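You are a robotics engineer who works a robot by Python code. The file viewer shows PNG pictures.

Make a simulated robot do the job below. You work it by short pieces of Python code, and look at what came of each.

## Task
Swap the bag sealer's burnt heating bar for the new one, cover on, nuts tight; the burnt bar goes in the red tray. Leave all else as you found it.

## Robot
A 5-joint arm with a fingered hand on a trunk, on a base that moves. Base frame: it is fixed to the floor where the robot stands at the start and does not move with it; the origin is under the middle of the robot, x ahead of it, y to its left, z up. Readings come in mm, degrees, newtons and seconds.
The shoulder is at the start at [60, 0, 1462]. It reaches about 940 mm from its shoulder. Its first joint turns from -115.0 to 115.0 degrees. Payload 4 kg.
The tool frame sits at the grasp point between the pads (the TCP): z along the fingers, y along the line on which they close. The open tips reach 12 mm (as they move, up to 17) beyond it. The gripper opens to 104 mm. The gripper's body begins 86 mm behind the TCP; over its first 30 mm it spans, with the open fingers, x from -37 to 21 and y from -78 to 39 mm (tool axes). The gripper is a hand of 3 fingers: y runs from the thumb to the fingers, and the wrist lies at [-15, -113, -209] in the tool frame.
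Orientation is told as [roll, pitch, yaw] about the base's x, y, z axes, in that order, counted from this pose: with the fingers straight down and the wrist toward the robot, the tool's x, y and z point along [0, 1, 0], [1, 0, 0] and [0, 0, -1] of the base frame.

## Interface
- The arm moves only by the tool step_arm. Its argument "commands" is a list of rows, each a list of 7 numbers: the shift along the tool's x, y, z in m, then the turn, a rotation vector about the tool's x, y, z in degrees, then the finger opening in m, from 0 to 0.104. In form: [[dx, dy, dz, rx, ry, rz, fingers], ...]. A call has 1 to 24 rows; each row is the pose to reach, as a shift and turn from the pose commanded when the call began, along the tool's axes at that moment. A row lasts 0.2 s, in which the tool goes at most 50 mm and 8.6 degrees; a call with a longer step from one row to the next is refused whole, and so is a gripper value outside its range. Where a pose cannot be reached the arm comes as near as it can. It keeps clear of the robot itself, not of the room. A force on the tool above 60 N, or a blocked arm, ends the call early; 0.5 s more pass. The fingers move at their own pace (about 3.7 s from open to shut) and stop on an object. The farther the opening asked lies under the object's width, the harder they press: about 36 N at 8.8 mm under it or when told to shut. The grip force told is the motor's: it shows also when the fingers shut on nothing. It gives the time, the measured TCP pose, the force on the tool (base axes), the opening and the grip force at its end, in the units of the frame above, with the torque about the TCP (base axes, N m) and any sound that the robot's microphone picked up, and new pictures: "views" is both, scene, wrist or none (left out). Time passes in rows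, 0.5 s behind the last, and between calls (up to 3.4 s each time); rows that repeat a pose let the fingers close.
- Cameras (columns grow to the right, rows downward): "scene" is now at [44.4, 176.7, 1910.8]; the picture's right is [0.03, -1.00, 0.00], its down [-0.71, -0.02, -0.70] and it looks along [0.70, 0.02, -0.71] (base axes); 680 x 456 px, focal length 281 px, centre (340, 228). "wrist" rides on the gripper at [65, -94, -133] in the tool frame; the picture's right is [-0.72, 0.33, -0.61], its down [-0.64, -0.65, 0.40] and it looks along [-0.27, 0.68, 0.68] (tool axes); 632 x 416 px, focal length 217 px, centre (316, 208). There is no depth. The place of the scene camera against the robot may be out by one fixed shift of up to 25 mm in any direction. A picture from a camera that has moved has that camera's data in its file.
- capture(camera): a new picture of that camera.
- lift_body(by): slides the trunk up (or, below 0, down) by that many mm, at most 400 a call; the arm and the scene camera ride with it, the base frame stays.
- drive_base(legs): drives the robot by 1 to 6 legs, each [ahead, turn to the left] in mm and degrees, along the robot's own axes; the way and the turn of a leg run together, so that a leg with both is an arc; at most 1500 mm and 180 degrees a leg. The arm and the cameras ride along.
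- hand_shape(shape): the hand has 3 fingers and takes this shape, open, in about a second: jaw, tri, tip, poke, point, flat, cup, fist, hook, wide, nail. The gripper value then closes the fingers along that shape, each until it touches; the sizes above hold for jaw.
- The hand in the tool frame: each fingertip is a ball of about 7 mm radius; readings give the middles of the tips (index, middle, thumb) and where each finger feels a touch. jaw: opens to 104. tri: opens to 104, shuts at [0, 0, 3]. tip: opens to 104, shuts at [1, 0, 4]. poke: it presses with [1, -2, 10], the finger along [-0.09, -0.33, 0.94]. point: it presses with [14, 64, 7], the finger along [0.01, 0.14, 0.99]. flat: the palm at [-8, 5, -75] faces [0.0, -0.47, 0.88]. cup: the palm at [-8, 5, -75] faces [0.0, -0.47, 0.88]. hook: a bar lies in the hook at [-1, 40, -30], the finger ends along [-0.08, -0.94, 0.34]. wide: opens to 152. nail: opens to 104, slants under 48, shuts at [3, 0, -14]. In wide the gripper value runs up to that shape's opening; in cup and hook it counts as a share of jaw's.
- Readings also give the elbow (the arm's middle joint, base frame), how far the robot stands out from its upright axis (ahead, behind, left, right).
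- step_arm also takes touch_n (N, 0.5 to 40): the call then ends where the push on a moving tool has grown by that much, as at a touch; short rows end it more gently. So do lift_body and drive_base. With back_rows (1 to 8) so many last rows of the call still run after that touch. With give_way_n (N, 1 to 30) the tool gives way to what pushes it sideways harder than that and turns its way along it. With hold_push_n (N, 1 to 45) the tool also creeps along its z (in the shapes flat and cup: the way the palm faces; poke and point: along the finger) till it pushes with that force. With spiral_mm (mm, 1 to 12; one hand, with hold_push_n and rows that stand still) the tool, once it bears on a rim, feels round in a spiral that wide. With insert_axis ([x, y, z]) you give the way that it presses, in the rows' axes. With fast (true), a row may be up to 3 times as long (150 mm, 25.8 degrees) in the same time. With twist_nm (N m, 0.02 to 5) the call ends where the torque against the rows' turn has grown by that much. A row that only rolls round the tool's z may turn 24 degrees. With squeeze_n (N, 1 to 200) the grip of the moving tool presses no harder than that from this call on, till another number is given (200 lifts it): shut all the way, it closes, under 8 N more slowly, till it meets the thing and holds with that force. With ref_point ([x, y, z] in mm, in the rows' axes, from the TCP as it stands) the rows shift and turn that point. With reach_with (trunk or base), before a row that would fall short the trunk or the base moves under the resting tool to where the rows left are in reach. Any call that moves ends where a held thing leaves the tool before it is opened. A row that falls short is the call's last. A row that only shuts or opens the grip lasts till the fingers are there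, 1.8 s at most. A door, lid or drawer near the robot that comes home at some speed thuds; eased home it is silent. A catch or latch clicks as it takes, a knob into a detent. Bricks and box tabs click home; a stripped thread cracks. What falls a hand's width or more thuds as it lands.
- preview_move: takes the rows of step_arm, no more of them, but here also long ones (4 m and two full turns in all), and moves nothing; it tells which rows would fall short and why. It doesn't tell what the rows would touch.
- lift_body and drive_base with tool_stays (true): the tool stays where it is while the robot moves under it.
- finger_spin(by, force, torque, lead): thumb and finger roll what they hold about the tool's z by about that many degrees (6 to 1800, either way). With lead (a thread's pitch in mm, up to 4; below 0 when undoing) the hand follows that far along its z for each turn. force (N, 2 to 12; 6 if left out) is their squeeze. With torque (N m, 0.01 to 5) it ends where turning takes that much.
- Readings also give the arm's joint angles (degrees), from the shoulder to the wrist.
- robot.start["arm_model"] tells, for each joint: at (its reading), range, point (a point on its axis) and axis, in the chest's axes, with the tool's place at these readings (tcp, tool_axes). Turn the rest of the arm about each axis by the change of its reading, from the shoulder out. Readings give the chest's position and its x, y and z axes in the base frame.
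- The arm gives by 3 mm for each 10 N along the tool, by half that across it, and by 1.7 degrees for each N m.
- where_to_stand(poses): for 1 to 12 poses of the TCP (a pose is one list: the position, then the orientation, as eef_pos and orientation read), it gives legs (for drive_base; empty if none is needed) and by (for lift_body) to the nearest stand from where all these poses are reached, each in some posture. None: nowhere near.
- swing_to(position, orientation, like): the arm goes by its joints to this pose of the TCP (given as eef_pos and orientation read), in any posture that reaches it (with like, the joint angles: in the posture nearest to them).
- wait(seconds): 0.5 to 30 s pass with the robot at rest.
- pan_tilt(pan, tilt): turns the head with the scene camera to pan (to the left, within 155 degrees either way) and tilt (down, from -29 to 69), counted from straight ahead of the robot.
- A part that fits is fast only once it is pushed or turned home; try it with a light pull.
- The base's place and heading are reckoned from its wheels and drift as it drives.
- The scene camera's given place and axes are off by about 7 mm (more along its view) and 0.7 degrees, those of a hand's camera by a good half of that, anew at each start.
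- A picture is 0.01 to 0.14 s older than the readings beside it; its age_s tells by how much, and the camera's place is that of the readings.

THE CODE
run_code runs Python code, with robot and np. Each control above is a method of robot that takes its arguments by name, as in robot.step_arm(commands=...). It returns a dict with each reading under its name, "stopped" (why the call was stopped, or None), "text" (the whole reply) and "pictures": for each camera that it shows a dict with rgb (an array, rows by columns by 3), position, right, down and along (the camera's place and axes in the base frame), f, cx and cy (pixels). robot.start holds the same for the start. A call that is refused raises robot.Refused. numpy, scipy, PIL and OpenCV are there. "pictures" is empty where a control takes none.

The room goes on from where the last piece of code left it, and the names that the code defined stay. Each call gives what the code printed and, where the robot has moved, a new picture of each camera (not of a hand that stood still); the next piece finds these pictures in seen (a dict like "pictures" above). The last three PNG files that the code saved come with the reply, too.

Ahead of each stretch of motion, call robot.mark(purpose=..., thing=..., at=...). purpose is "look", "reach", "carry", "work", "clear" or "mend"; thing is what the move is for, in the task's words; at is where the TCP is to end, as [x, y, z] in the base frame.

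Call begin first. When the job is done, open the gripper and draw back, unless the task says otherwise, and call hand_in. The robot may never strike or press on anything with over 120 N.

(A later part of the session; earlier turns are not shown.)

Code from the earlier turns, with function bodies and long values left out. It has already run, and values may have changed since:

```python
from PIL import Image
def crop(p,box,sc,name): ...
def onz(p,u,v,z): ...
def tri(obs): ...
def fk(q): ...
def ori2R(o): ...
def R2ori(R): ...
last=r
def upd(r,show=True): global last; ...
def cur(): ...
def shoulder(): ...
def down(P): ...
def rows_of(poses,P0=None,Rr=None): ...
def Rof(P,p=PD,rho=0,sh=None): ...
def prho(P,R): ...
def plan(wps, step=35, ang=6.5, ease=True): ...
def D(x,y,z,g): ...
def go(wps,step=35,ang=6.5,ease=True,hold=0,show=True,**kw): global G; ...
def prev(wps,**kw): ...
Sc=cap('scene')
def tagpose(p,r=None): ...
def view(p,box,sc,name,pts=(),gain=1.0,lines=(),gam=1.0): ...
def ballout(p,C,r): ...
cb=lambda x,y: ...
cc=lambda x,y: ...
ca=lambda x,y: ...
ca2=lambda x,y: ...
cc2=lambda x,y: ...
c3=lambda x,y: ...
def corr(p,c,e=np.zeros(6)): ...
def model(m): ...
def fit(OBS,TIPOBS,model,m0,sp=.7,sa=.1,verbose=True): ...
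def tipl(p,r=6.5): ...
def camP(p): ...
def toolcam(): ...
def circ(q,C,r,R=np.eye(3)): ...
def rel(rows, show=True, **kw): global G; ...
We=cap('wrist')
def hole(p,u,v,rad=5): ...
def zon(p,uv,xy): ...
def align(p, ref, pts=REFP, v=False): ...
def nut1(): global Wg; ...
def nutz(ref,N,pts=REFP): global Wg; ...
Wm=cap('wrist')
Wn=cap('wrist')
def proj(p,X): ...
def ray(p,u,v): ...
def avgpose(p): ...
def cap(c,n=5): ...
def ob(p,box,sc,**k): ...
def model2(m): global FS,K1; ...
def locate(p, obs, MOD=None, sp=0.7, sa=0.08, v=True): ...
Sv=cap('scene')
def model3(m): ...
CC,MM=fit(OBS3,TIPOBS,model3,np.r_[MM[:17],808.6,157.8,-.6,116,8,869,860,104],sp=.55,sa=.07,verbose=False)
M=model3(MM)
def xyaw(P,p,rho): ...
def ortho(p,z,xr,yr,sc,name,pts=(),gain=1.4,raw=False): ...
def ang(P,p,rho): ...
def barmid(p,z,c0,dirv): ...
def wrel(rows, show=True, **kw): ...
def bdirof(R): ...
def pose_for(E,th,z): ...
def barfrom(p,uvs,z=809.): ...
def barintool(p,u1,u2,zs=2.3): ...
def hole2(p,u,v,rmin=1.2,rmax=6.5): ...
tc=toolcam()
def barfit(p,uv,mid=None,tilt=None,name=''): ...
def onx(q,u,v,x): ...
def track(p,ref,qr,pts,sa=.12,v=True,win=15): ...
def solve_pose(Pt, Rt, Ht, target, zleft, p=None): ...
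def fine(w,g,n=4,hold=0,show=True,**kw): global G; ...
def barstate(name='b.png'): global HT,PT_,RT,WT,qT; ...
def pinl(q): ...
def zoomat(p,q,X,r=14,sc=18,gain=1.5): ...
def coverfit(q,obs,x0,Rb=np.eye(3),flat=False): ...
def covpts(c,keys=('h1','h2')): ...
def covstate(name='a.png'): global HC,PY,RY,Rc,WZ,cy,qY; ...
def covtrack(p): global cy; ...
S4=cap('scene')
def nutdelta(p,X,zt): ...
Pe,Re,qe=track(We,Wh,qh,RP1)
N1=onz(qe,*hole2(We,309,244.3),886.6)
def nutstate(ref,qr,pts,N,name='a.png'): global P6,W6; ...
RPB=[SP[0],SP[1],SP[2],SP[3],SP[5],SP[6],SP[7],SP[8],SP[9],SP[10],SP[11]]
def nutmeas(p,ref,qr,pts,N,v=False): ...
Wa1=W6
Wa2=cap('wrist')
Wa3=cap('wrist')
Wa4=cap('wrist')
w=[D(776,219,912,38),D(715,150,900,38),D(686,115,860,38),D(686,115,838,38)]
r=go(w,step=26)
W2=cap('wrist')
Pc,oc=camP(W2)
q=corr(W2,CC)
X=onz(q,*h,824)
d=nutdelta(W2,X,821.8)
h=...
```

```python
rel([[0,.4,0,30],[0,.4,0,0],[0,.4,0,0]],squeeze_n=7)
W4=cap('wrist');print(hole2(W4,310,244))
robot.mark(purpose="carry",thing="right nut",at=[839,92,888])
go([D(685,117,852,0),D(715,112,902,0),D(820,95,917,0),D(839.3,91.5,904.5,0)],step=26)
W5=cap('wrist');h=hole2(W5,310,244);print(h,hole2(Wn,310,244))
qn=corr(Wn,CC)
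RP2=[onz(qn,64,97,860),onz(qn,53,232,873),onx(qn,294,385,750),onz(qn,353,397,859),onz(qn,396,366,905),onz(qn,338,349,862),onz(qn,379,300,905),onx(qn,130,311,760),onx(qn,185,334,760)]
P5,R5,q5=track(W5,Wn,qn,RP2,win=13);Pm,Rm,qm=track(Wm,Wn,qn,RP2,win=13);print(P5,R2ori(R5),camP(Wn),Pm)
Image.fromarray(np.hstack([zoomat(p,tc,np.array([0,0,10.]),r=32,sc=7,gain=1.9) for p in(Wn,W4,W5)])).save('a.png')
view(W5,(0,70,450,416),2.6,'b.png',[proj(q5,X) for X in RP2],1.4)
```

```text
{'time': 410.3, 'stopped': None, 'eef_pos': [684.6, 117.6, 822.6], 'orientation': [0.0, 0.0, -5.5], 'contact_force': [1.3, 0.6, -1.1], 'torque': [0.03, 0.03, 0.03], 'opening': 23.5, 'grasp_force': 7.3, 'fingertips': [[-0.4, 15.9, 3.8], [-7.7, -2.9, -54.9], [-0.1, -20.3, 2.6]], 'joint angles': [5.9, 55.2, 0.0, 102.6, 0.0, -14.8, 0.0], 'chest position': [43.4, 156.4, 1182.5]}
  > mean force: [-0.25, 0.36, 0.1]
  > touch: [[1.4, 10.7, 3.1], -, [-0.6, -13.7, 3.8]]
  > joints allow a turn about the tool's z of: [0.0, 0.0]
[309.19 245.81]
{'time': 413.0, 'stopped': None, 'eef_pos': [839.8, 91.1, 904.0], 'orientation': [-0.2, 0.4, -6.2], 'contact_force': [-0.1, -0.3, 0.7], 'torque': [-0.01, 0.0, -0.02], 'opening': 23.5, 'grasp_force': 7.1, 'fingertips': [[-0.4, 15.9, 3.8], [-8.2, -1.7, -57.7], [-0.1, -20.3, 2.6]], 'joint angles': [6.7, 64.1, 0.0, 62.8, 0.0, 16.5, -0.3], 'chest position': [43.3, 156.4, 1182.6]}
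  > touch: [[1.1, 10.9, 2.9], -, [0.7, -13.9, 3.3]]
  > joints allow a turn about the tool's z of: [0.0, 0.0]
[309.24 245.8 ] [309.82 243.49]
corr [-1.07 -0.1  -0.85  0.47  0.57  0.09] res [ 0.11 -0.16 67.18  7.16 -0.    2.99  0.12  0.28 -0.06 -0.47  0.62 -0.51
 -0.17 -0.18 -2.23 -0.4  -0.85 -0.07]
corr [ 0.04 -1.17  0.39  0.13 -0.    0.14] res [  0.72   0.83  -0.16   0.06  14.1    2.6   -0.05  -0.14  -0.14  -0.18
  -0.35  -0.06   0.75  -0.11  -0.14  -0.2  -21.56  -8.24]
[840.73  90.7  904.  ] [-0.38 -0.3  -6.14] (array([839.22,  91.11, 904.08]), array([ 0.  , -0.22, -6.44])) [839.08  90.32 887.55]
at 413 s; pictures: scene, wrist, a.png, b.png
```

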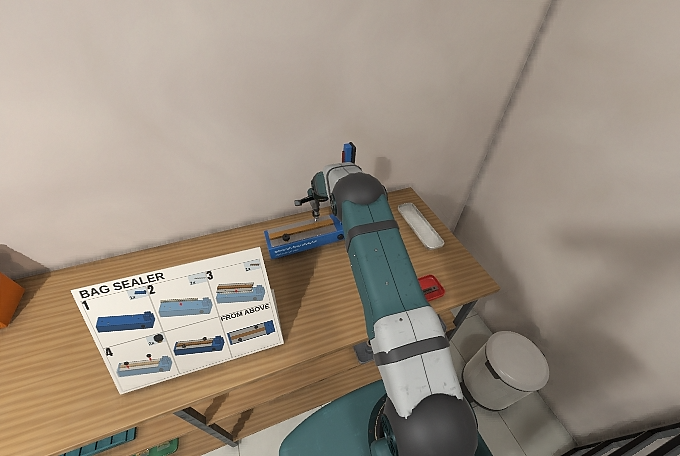

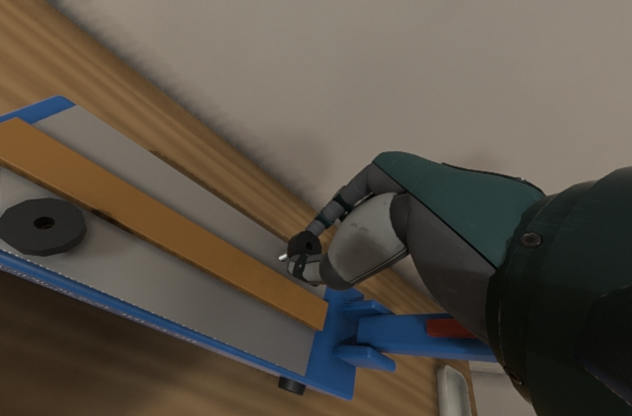

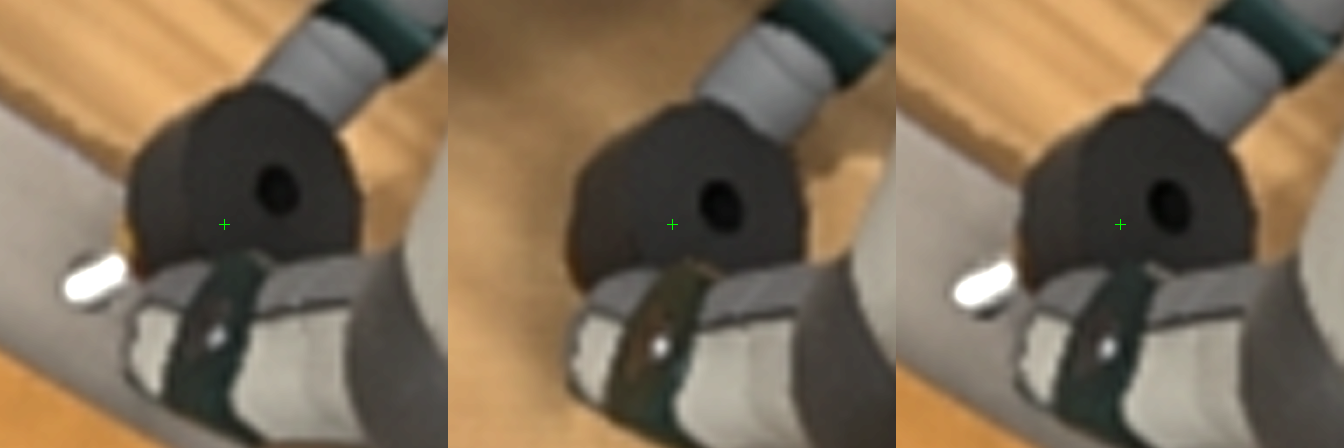

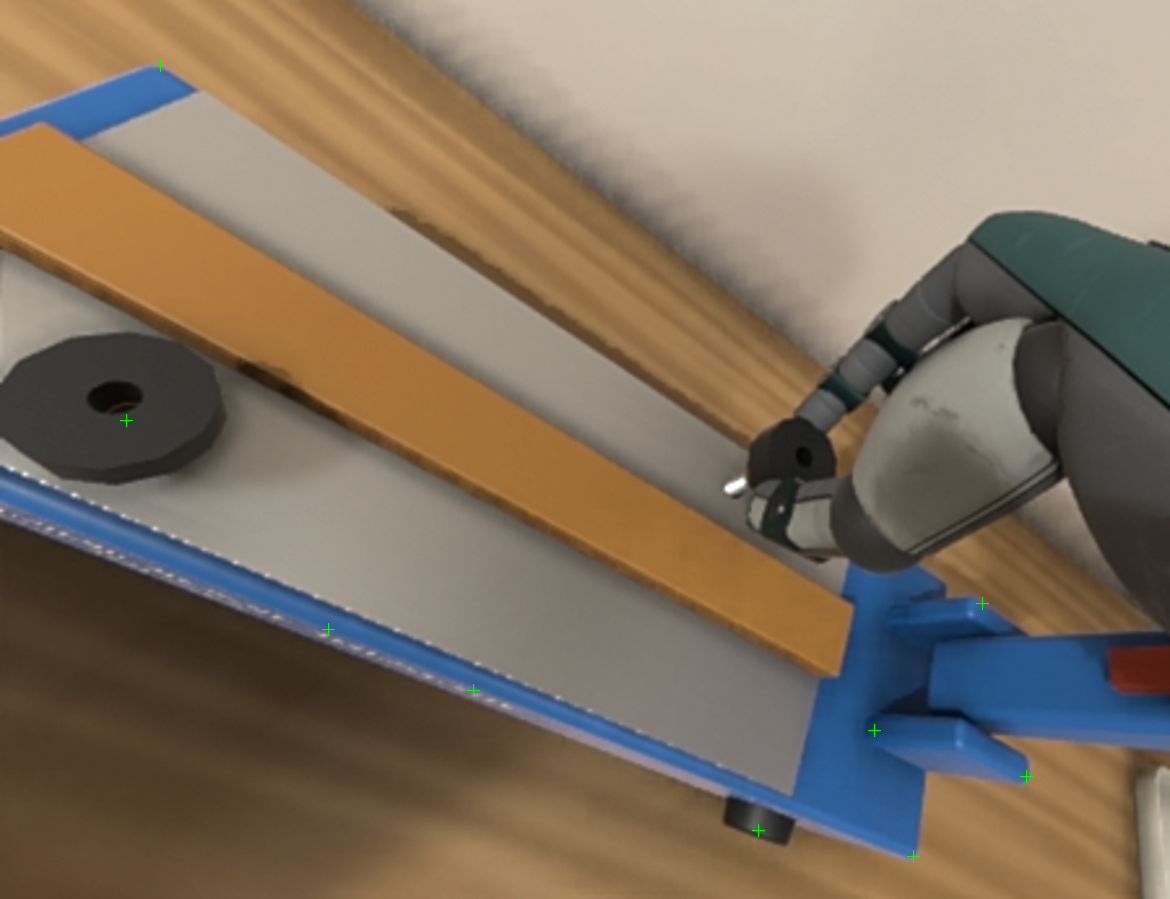

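```python
RP2=[RP2[i] for i in(0,3,4,5,6)]+[onz(qn,428,333,960),onz(qn,360,313,880)]
P5,R5,q5=track(W5,Wn,qn,RP2[:5],win=13,sa=.06);Pm,Rm,qm=track(Wm,Wn,qn,RP2[:5],win=13,sa=.06);print(P5,R2ori(R5),Pm)
N2=onz(qm,*hole2(Wm,307.8,244),886.6);nt=onz(tc,*h,-1.8);now=P5+R5@(nt+[0,0,23.4]);d=N2-now;print(N2,nt,now,d)
def stud(p):
    g=p['rgb'].astype(float).min(2);yy,xx=np.mgrid[:416,:632]+.5;w=np.clip(g-135,0,None)*(np.hypot(xx-283,yy-256.5)<8);return np.array([(w*xx).sum(),(w*yy).sum()])/w.sum()
print(stud(Wn),stud(W5),onz(qn,*stud(Wn),868.5),onz(q5,*stud(W5),868.5))
if np.linalg.norm(d[:2])<3:
    robot.mark(purpose="work",thing="right nut",at=[839,92,887])
    wrel([[d[0],d[1],-z,0] for z in (2.5,4.5,6,7.5,9,10.5,12,13.5,15,16.5,18)],touch_n=2.5)
    W6=cap('wrist');X,P6,q6=nutmeas(W6,Wm,qm,RP2[:5],N2,True);print(X,P6)
    Image.fromarray(np.hstack([zoomat(p,q_,N2,r=32,sc=8,gain=2.2) for p,q_ in((Wm,qm),(W6,q6))])).save('a.png')
```

```text
corr [ 1.03 -1.01  0.26  0.01  0.01  0.02] res [-0.01 -0.01 -0.11  0.06 -0.18  0.08  0.55 -0.64  0.06  0.1 ]
corr [ 0.54 -0.9   0.11  0.    0.01  0.06] res [ 0.04 -0.03 -0.07 -0.08 -0.03  0.06 -0.29  0.02  0.95  0.05]
[841.23  90.34 903.75] [-0.21  0.41 -6.15] [839.26  90.31 887.21]
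[839.67  91.5  886.6 ] [ 0.54 -1.96 -1.8 ] [839.17  91.03 882.16] [0.5  0.47 4.44]
[283.61 256.11] [282.63 256.95] [837.71  93.62 868.5 ] [837.91  93.48 868.5 ]
{'time': 415.9, 'stopped': "stopped in row 11: the force on the tool changed by as much as was asked; the commanded pose now lies on the row's line, as far along as the tool got", 'eef_pos': [840.9, 91.9, 887.3], 'orientation': [-0.1, 0.3, -6.1], 'contact_force': [-0.8, 0.0, 1.6], 'torque': [-0.05, 0.0, 0.04], 'opening': 21.3, 'grasp_force': 7.3, 'fingertips': [[1.6, 15.6, 4.4], [-8.2, -1.7, -57.7], [0.2, -19.5, 2.9]], 'joint angles': [6.6, 65.8, 0.0, 62.3, 0.0, 15.1, -0.2], 'chest position': [43.2, 156.4, 1182.5]}
  > touch: [[0.8, 10.9, 4.6], -, [0.5, -13.9, 2.6]]
  > joints allow a turn about the tool's z of: [0.0, 0.0]
  > stopped in row 11: the force on the tool changed by as much as was asked; the commanded pose now lies on the row's line, as far along as the tool got
corr [ 0.09 -0.17  0.37 -0.03  0.01  0.04] res [ 0.16 -0.1   0.12  0.28  0.19  0.24 -1.22 -0.64 -0.37 -0.03]
[0.11 0.14 2.68] [841.09  91.08 887.92]
at 416 s; pictures: scene, wrist, a.png
```

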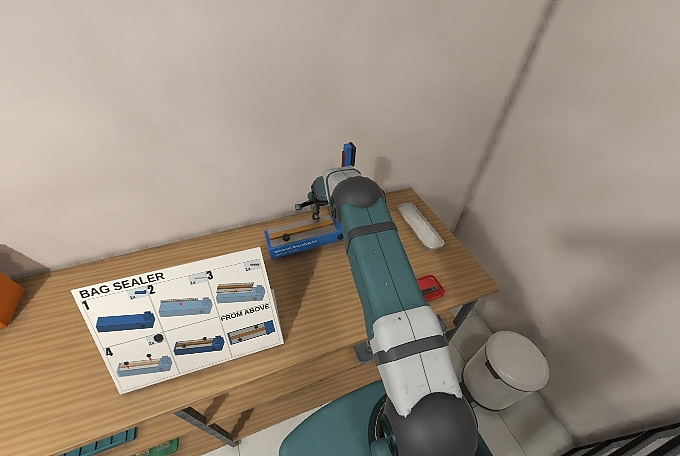

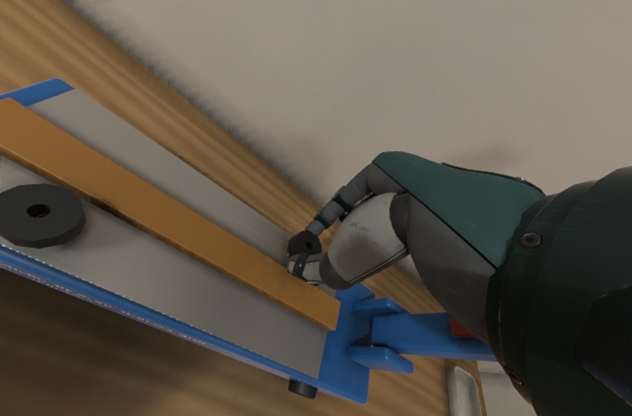

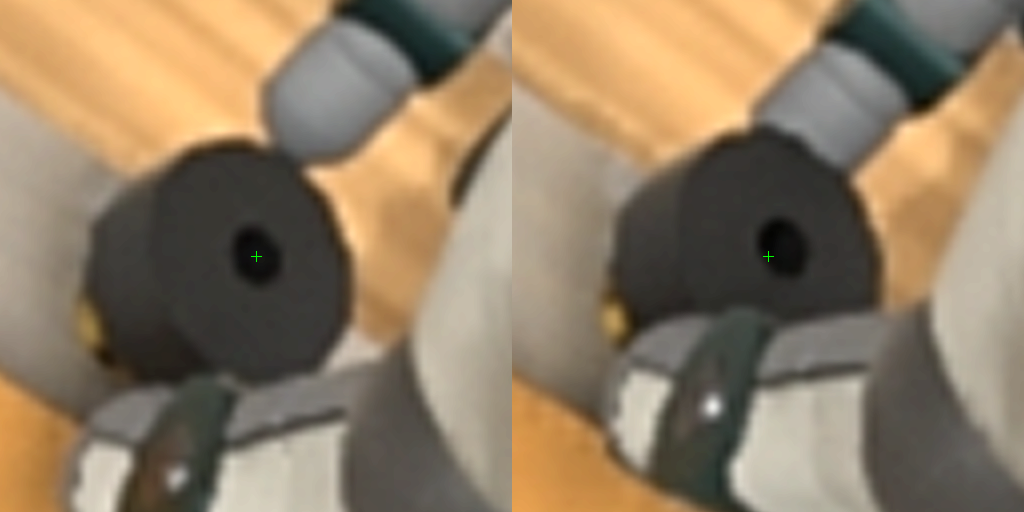

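```python
wrel([[-1.1,0,-.9,0]],show=False);print(last['contact_force'])
zprev=2.7
for by,f in((360,7),(380,10),(220,12)):
    r=upd(robot.finger_spin(by=by,force=f),False)
    W7=cap('wrist');X,P7,q7=nutmeas(W7,Wm,qm,RP2[:5],N2);print(r['stopped'],r['fingers rolled'],r['strokes'],r.get('sound'),r.get('touch'),X,P7)
    if r['stopped'] or X[2]>zprev-.7: break
    zprev=X[2]
print(r['text'])
Image.fromarray(np.hstack([zoomat(p,q_,N2,r=32,sc=8,gain=2.2) for p,q_ in((Wm,qm),(W7,q7))])).save('a.png')
```

```text
[0.2, -1.1, 1.4]
None 360.0 9 None None [-0.09 -0.12  1.64] [839.71  90.57 887.27]
None 383.0 10 None None [-0.08 -0.1   0.34] [839.74  90.5  887.15]
it turns too hard, or the strokes slip, at about 0.21 N m 139.0 4 None None [-0.14 -0.17  0.05] [839.71  90.39 887.25]
time: 468.5
eef_pos: [839.2, 91.8, 887.3]
orientation: [-0.1, 0.3, -6.1]
contact_force: [1.1, 0.6, 0.4]
mean force: [-1.09, 0.42, -0.01]
torque: [0.04, 0.0, -0.01]
opening: 31.2
grasp_force: 0.0
shape: tip
fingertips: [[-0.1, 23.2, 4.0], [-8.6, -3.5, -50.9], [0.5, -22.7, 3.0]]
joint angles: [6.7, 65.7, 0.0, 62.8, 0.0, 14.9, -0.2]
elbow: [427.2, 119.2, 1287.1]
trunk travel left (down, up): [-696.0, 294.0]
robot x, y, heading: [45.7, 156.1, 0.2]
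stands out: [844.0, 286.0, 326.0, 326.0]
chest position: [43.4, 156.4, 1182.6]
chest axes: [[1.0, 0.0063, -0.0001], [-0.0063, 1.0, 0.0], [0.0001, 0.0, 1.0]]
head pan, tilt: [-21.9, 45.9]
fingers rolled: 139.0
strokes: 4
stopped: it turns too hard, or the strokes slip, at about 0.21 N m
at 468 s; pictures: scene, wrist, a.png
```

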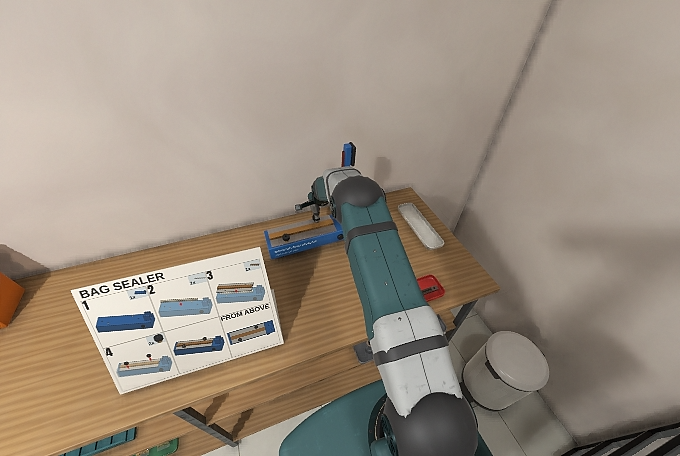

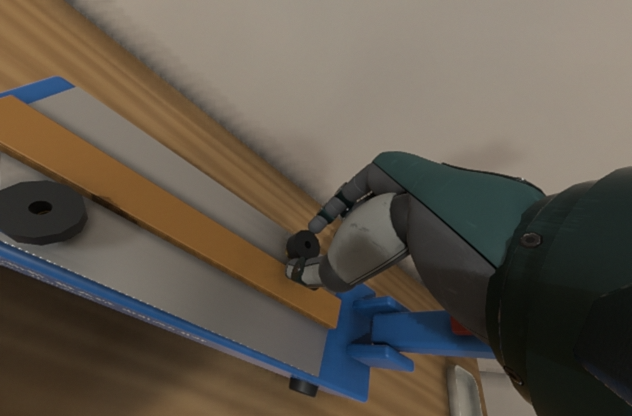

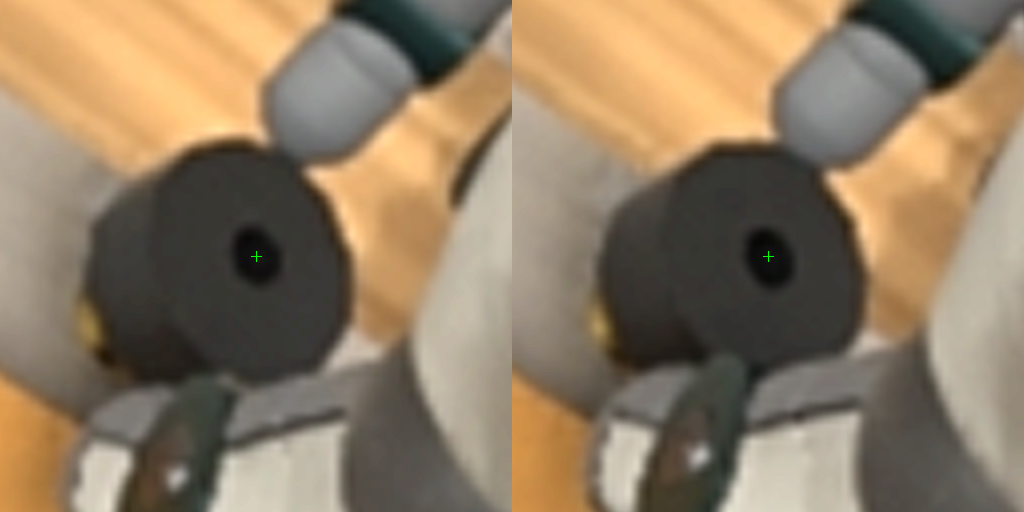

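```python
robot.mark(purpose="clear",thing="right nut",at=[620,150,1000])
rel([[0,0,-1,36],[0,0,-5,40],[0,0,-11,42]],show=False);print(last['stopped'])
w=[D(836,93,920,50),D(740,125,975,80),D(620,150,1000,104)]
r=go(w,step=28)
if r['stopped']: go(w[1:] if cur()[0][2]>912 else w,step=28)
SF=cap('scene');WFin=cap('wrist')
view(WFin,(190,110,430,340),5,'a.png',[proj(corr(WFin,CC),M[k]) for k in('n1','n2','cfl','cbl')],1.4)
A=np.hstack([np.array(Image.fromarray(p['rgb']).crop((250,135,465,325)).resize((645,570),Image.LANCZOS)) for p in(Sc,SF)]);Image.fromarray(A).save('b.png')
A=np.hstack([np.array(Image.fromarray(p['rgb']).crop((385,190,465,315)).resize((480,750),Image.LANCZOS)) for p in(Sv,S4)]);Image.fromarray(A).save('c.png')
```

```text
None
{'time': 472.4, 'stopped': None, 'eef_pos': [619.7, 147.3, 1000.8], 'orientation': [-0.1, -0.2, -2.7], 'contact_force': [0.3, 0.3, -0.2], 'torque': [-0.02, -0.02, 0.0], 'opening': 98.1, 'grasp_force': 0.0, 'fingertips': [[-1.0, 54.7, 4.2], [-8.4, -3.6, -48.2], [-0.6, -59.1, 1.5]], 'joint angles': [3.1, 23.2, 0.0, 122.0, 0.0, -2.5, -0.1], 'chest position': [43.5, 156.4, 1182.5]}
  > joints allow a turn about the tool's z of: [0.0, 0.0]
at 472 s; pictures: scene, wrist, a.png, b.png, c.png
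```

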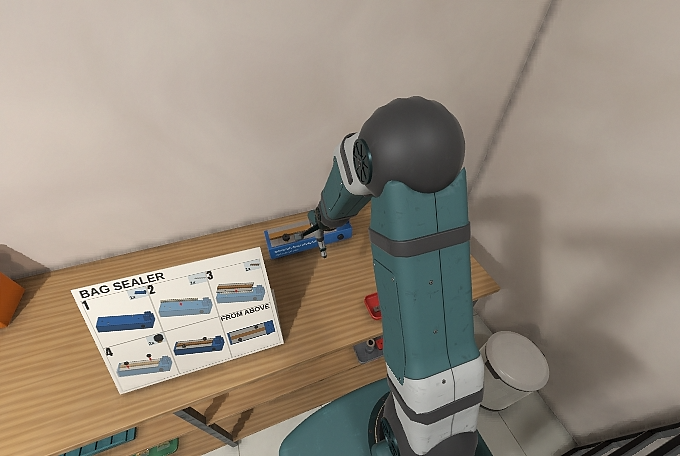

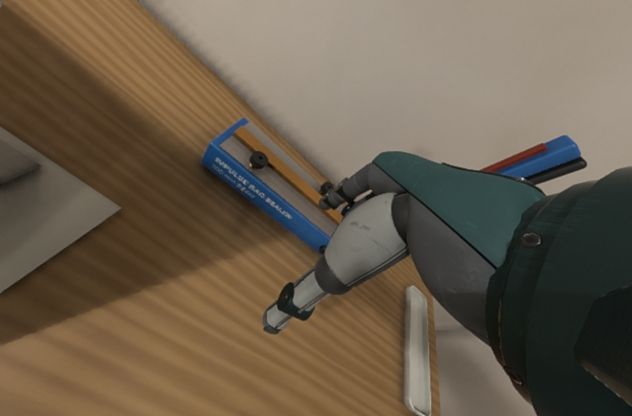

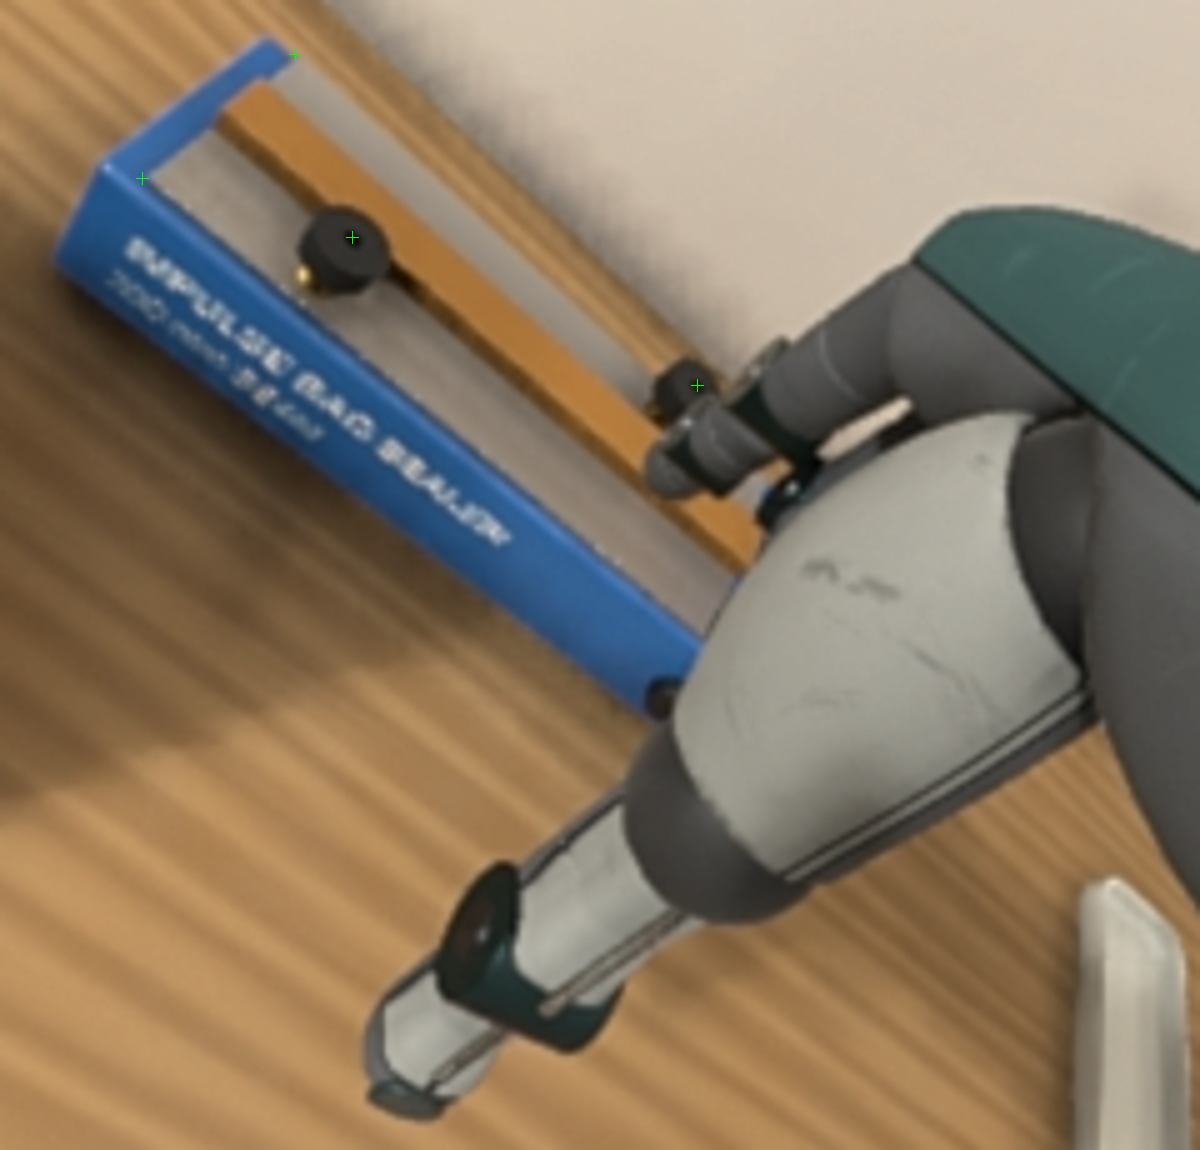

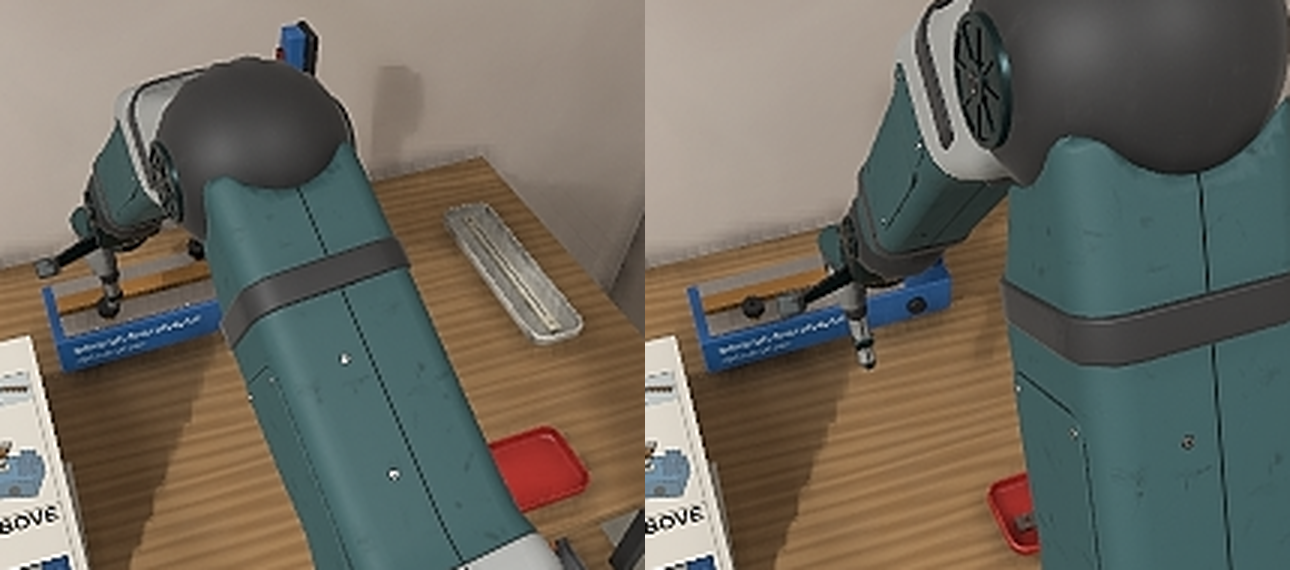

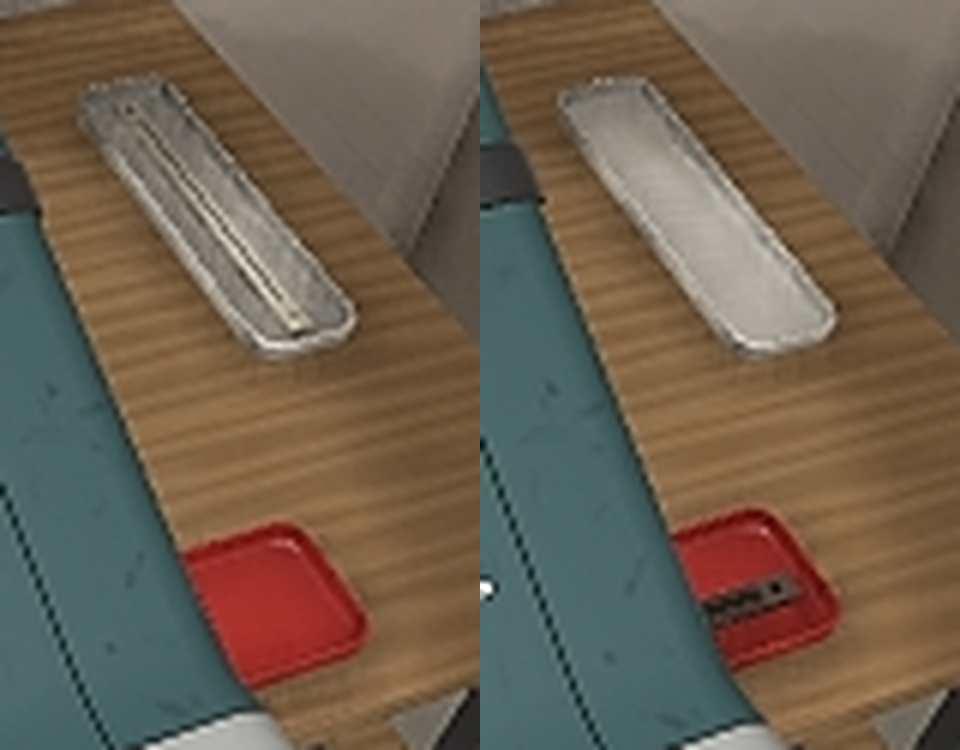

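Request:
hand_in()

```text
Handed in.
```

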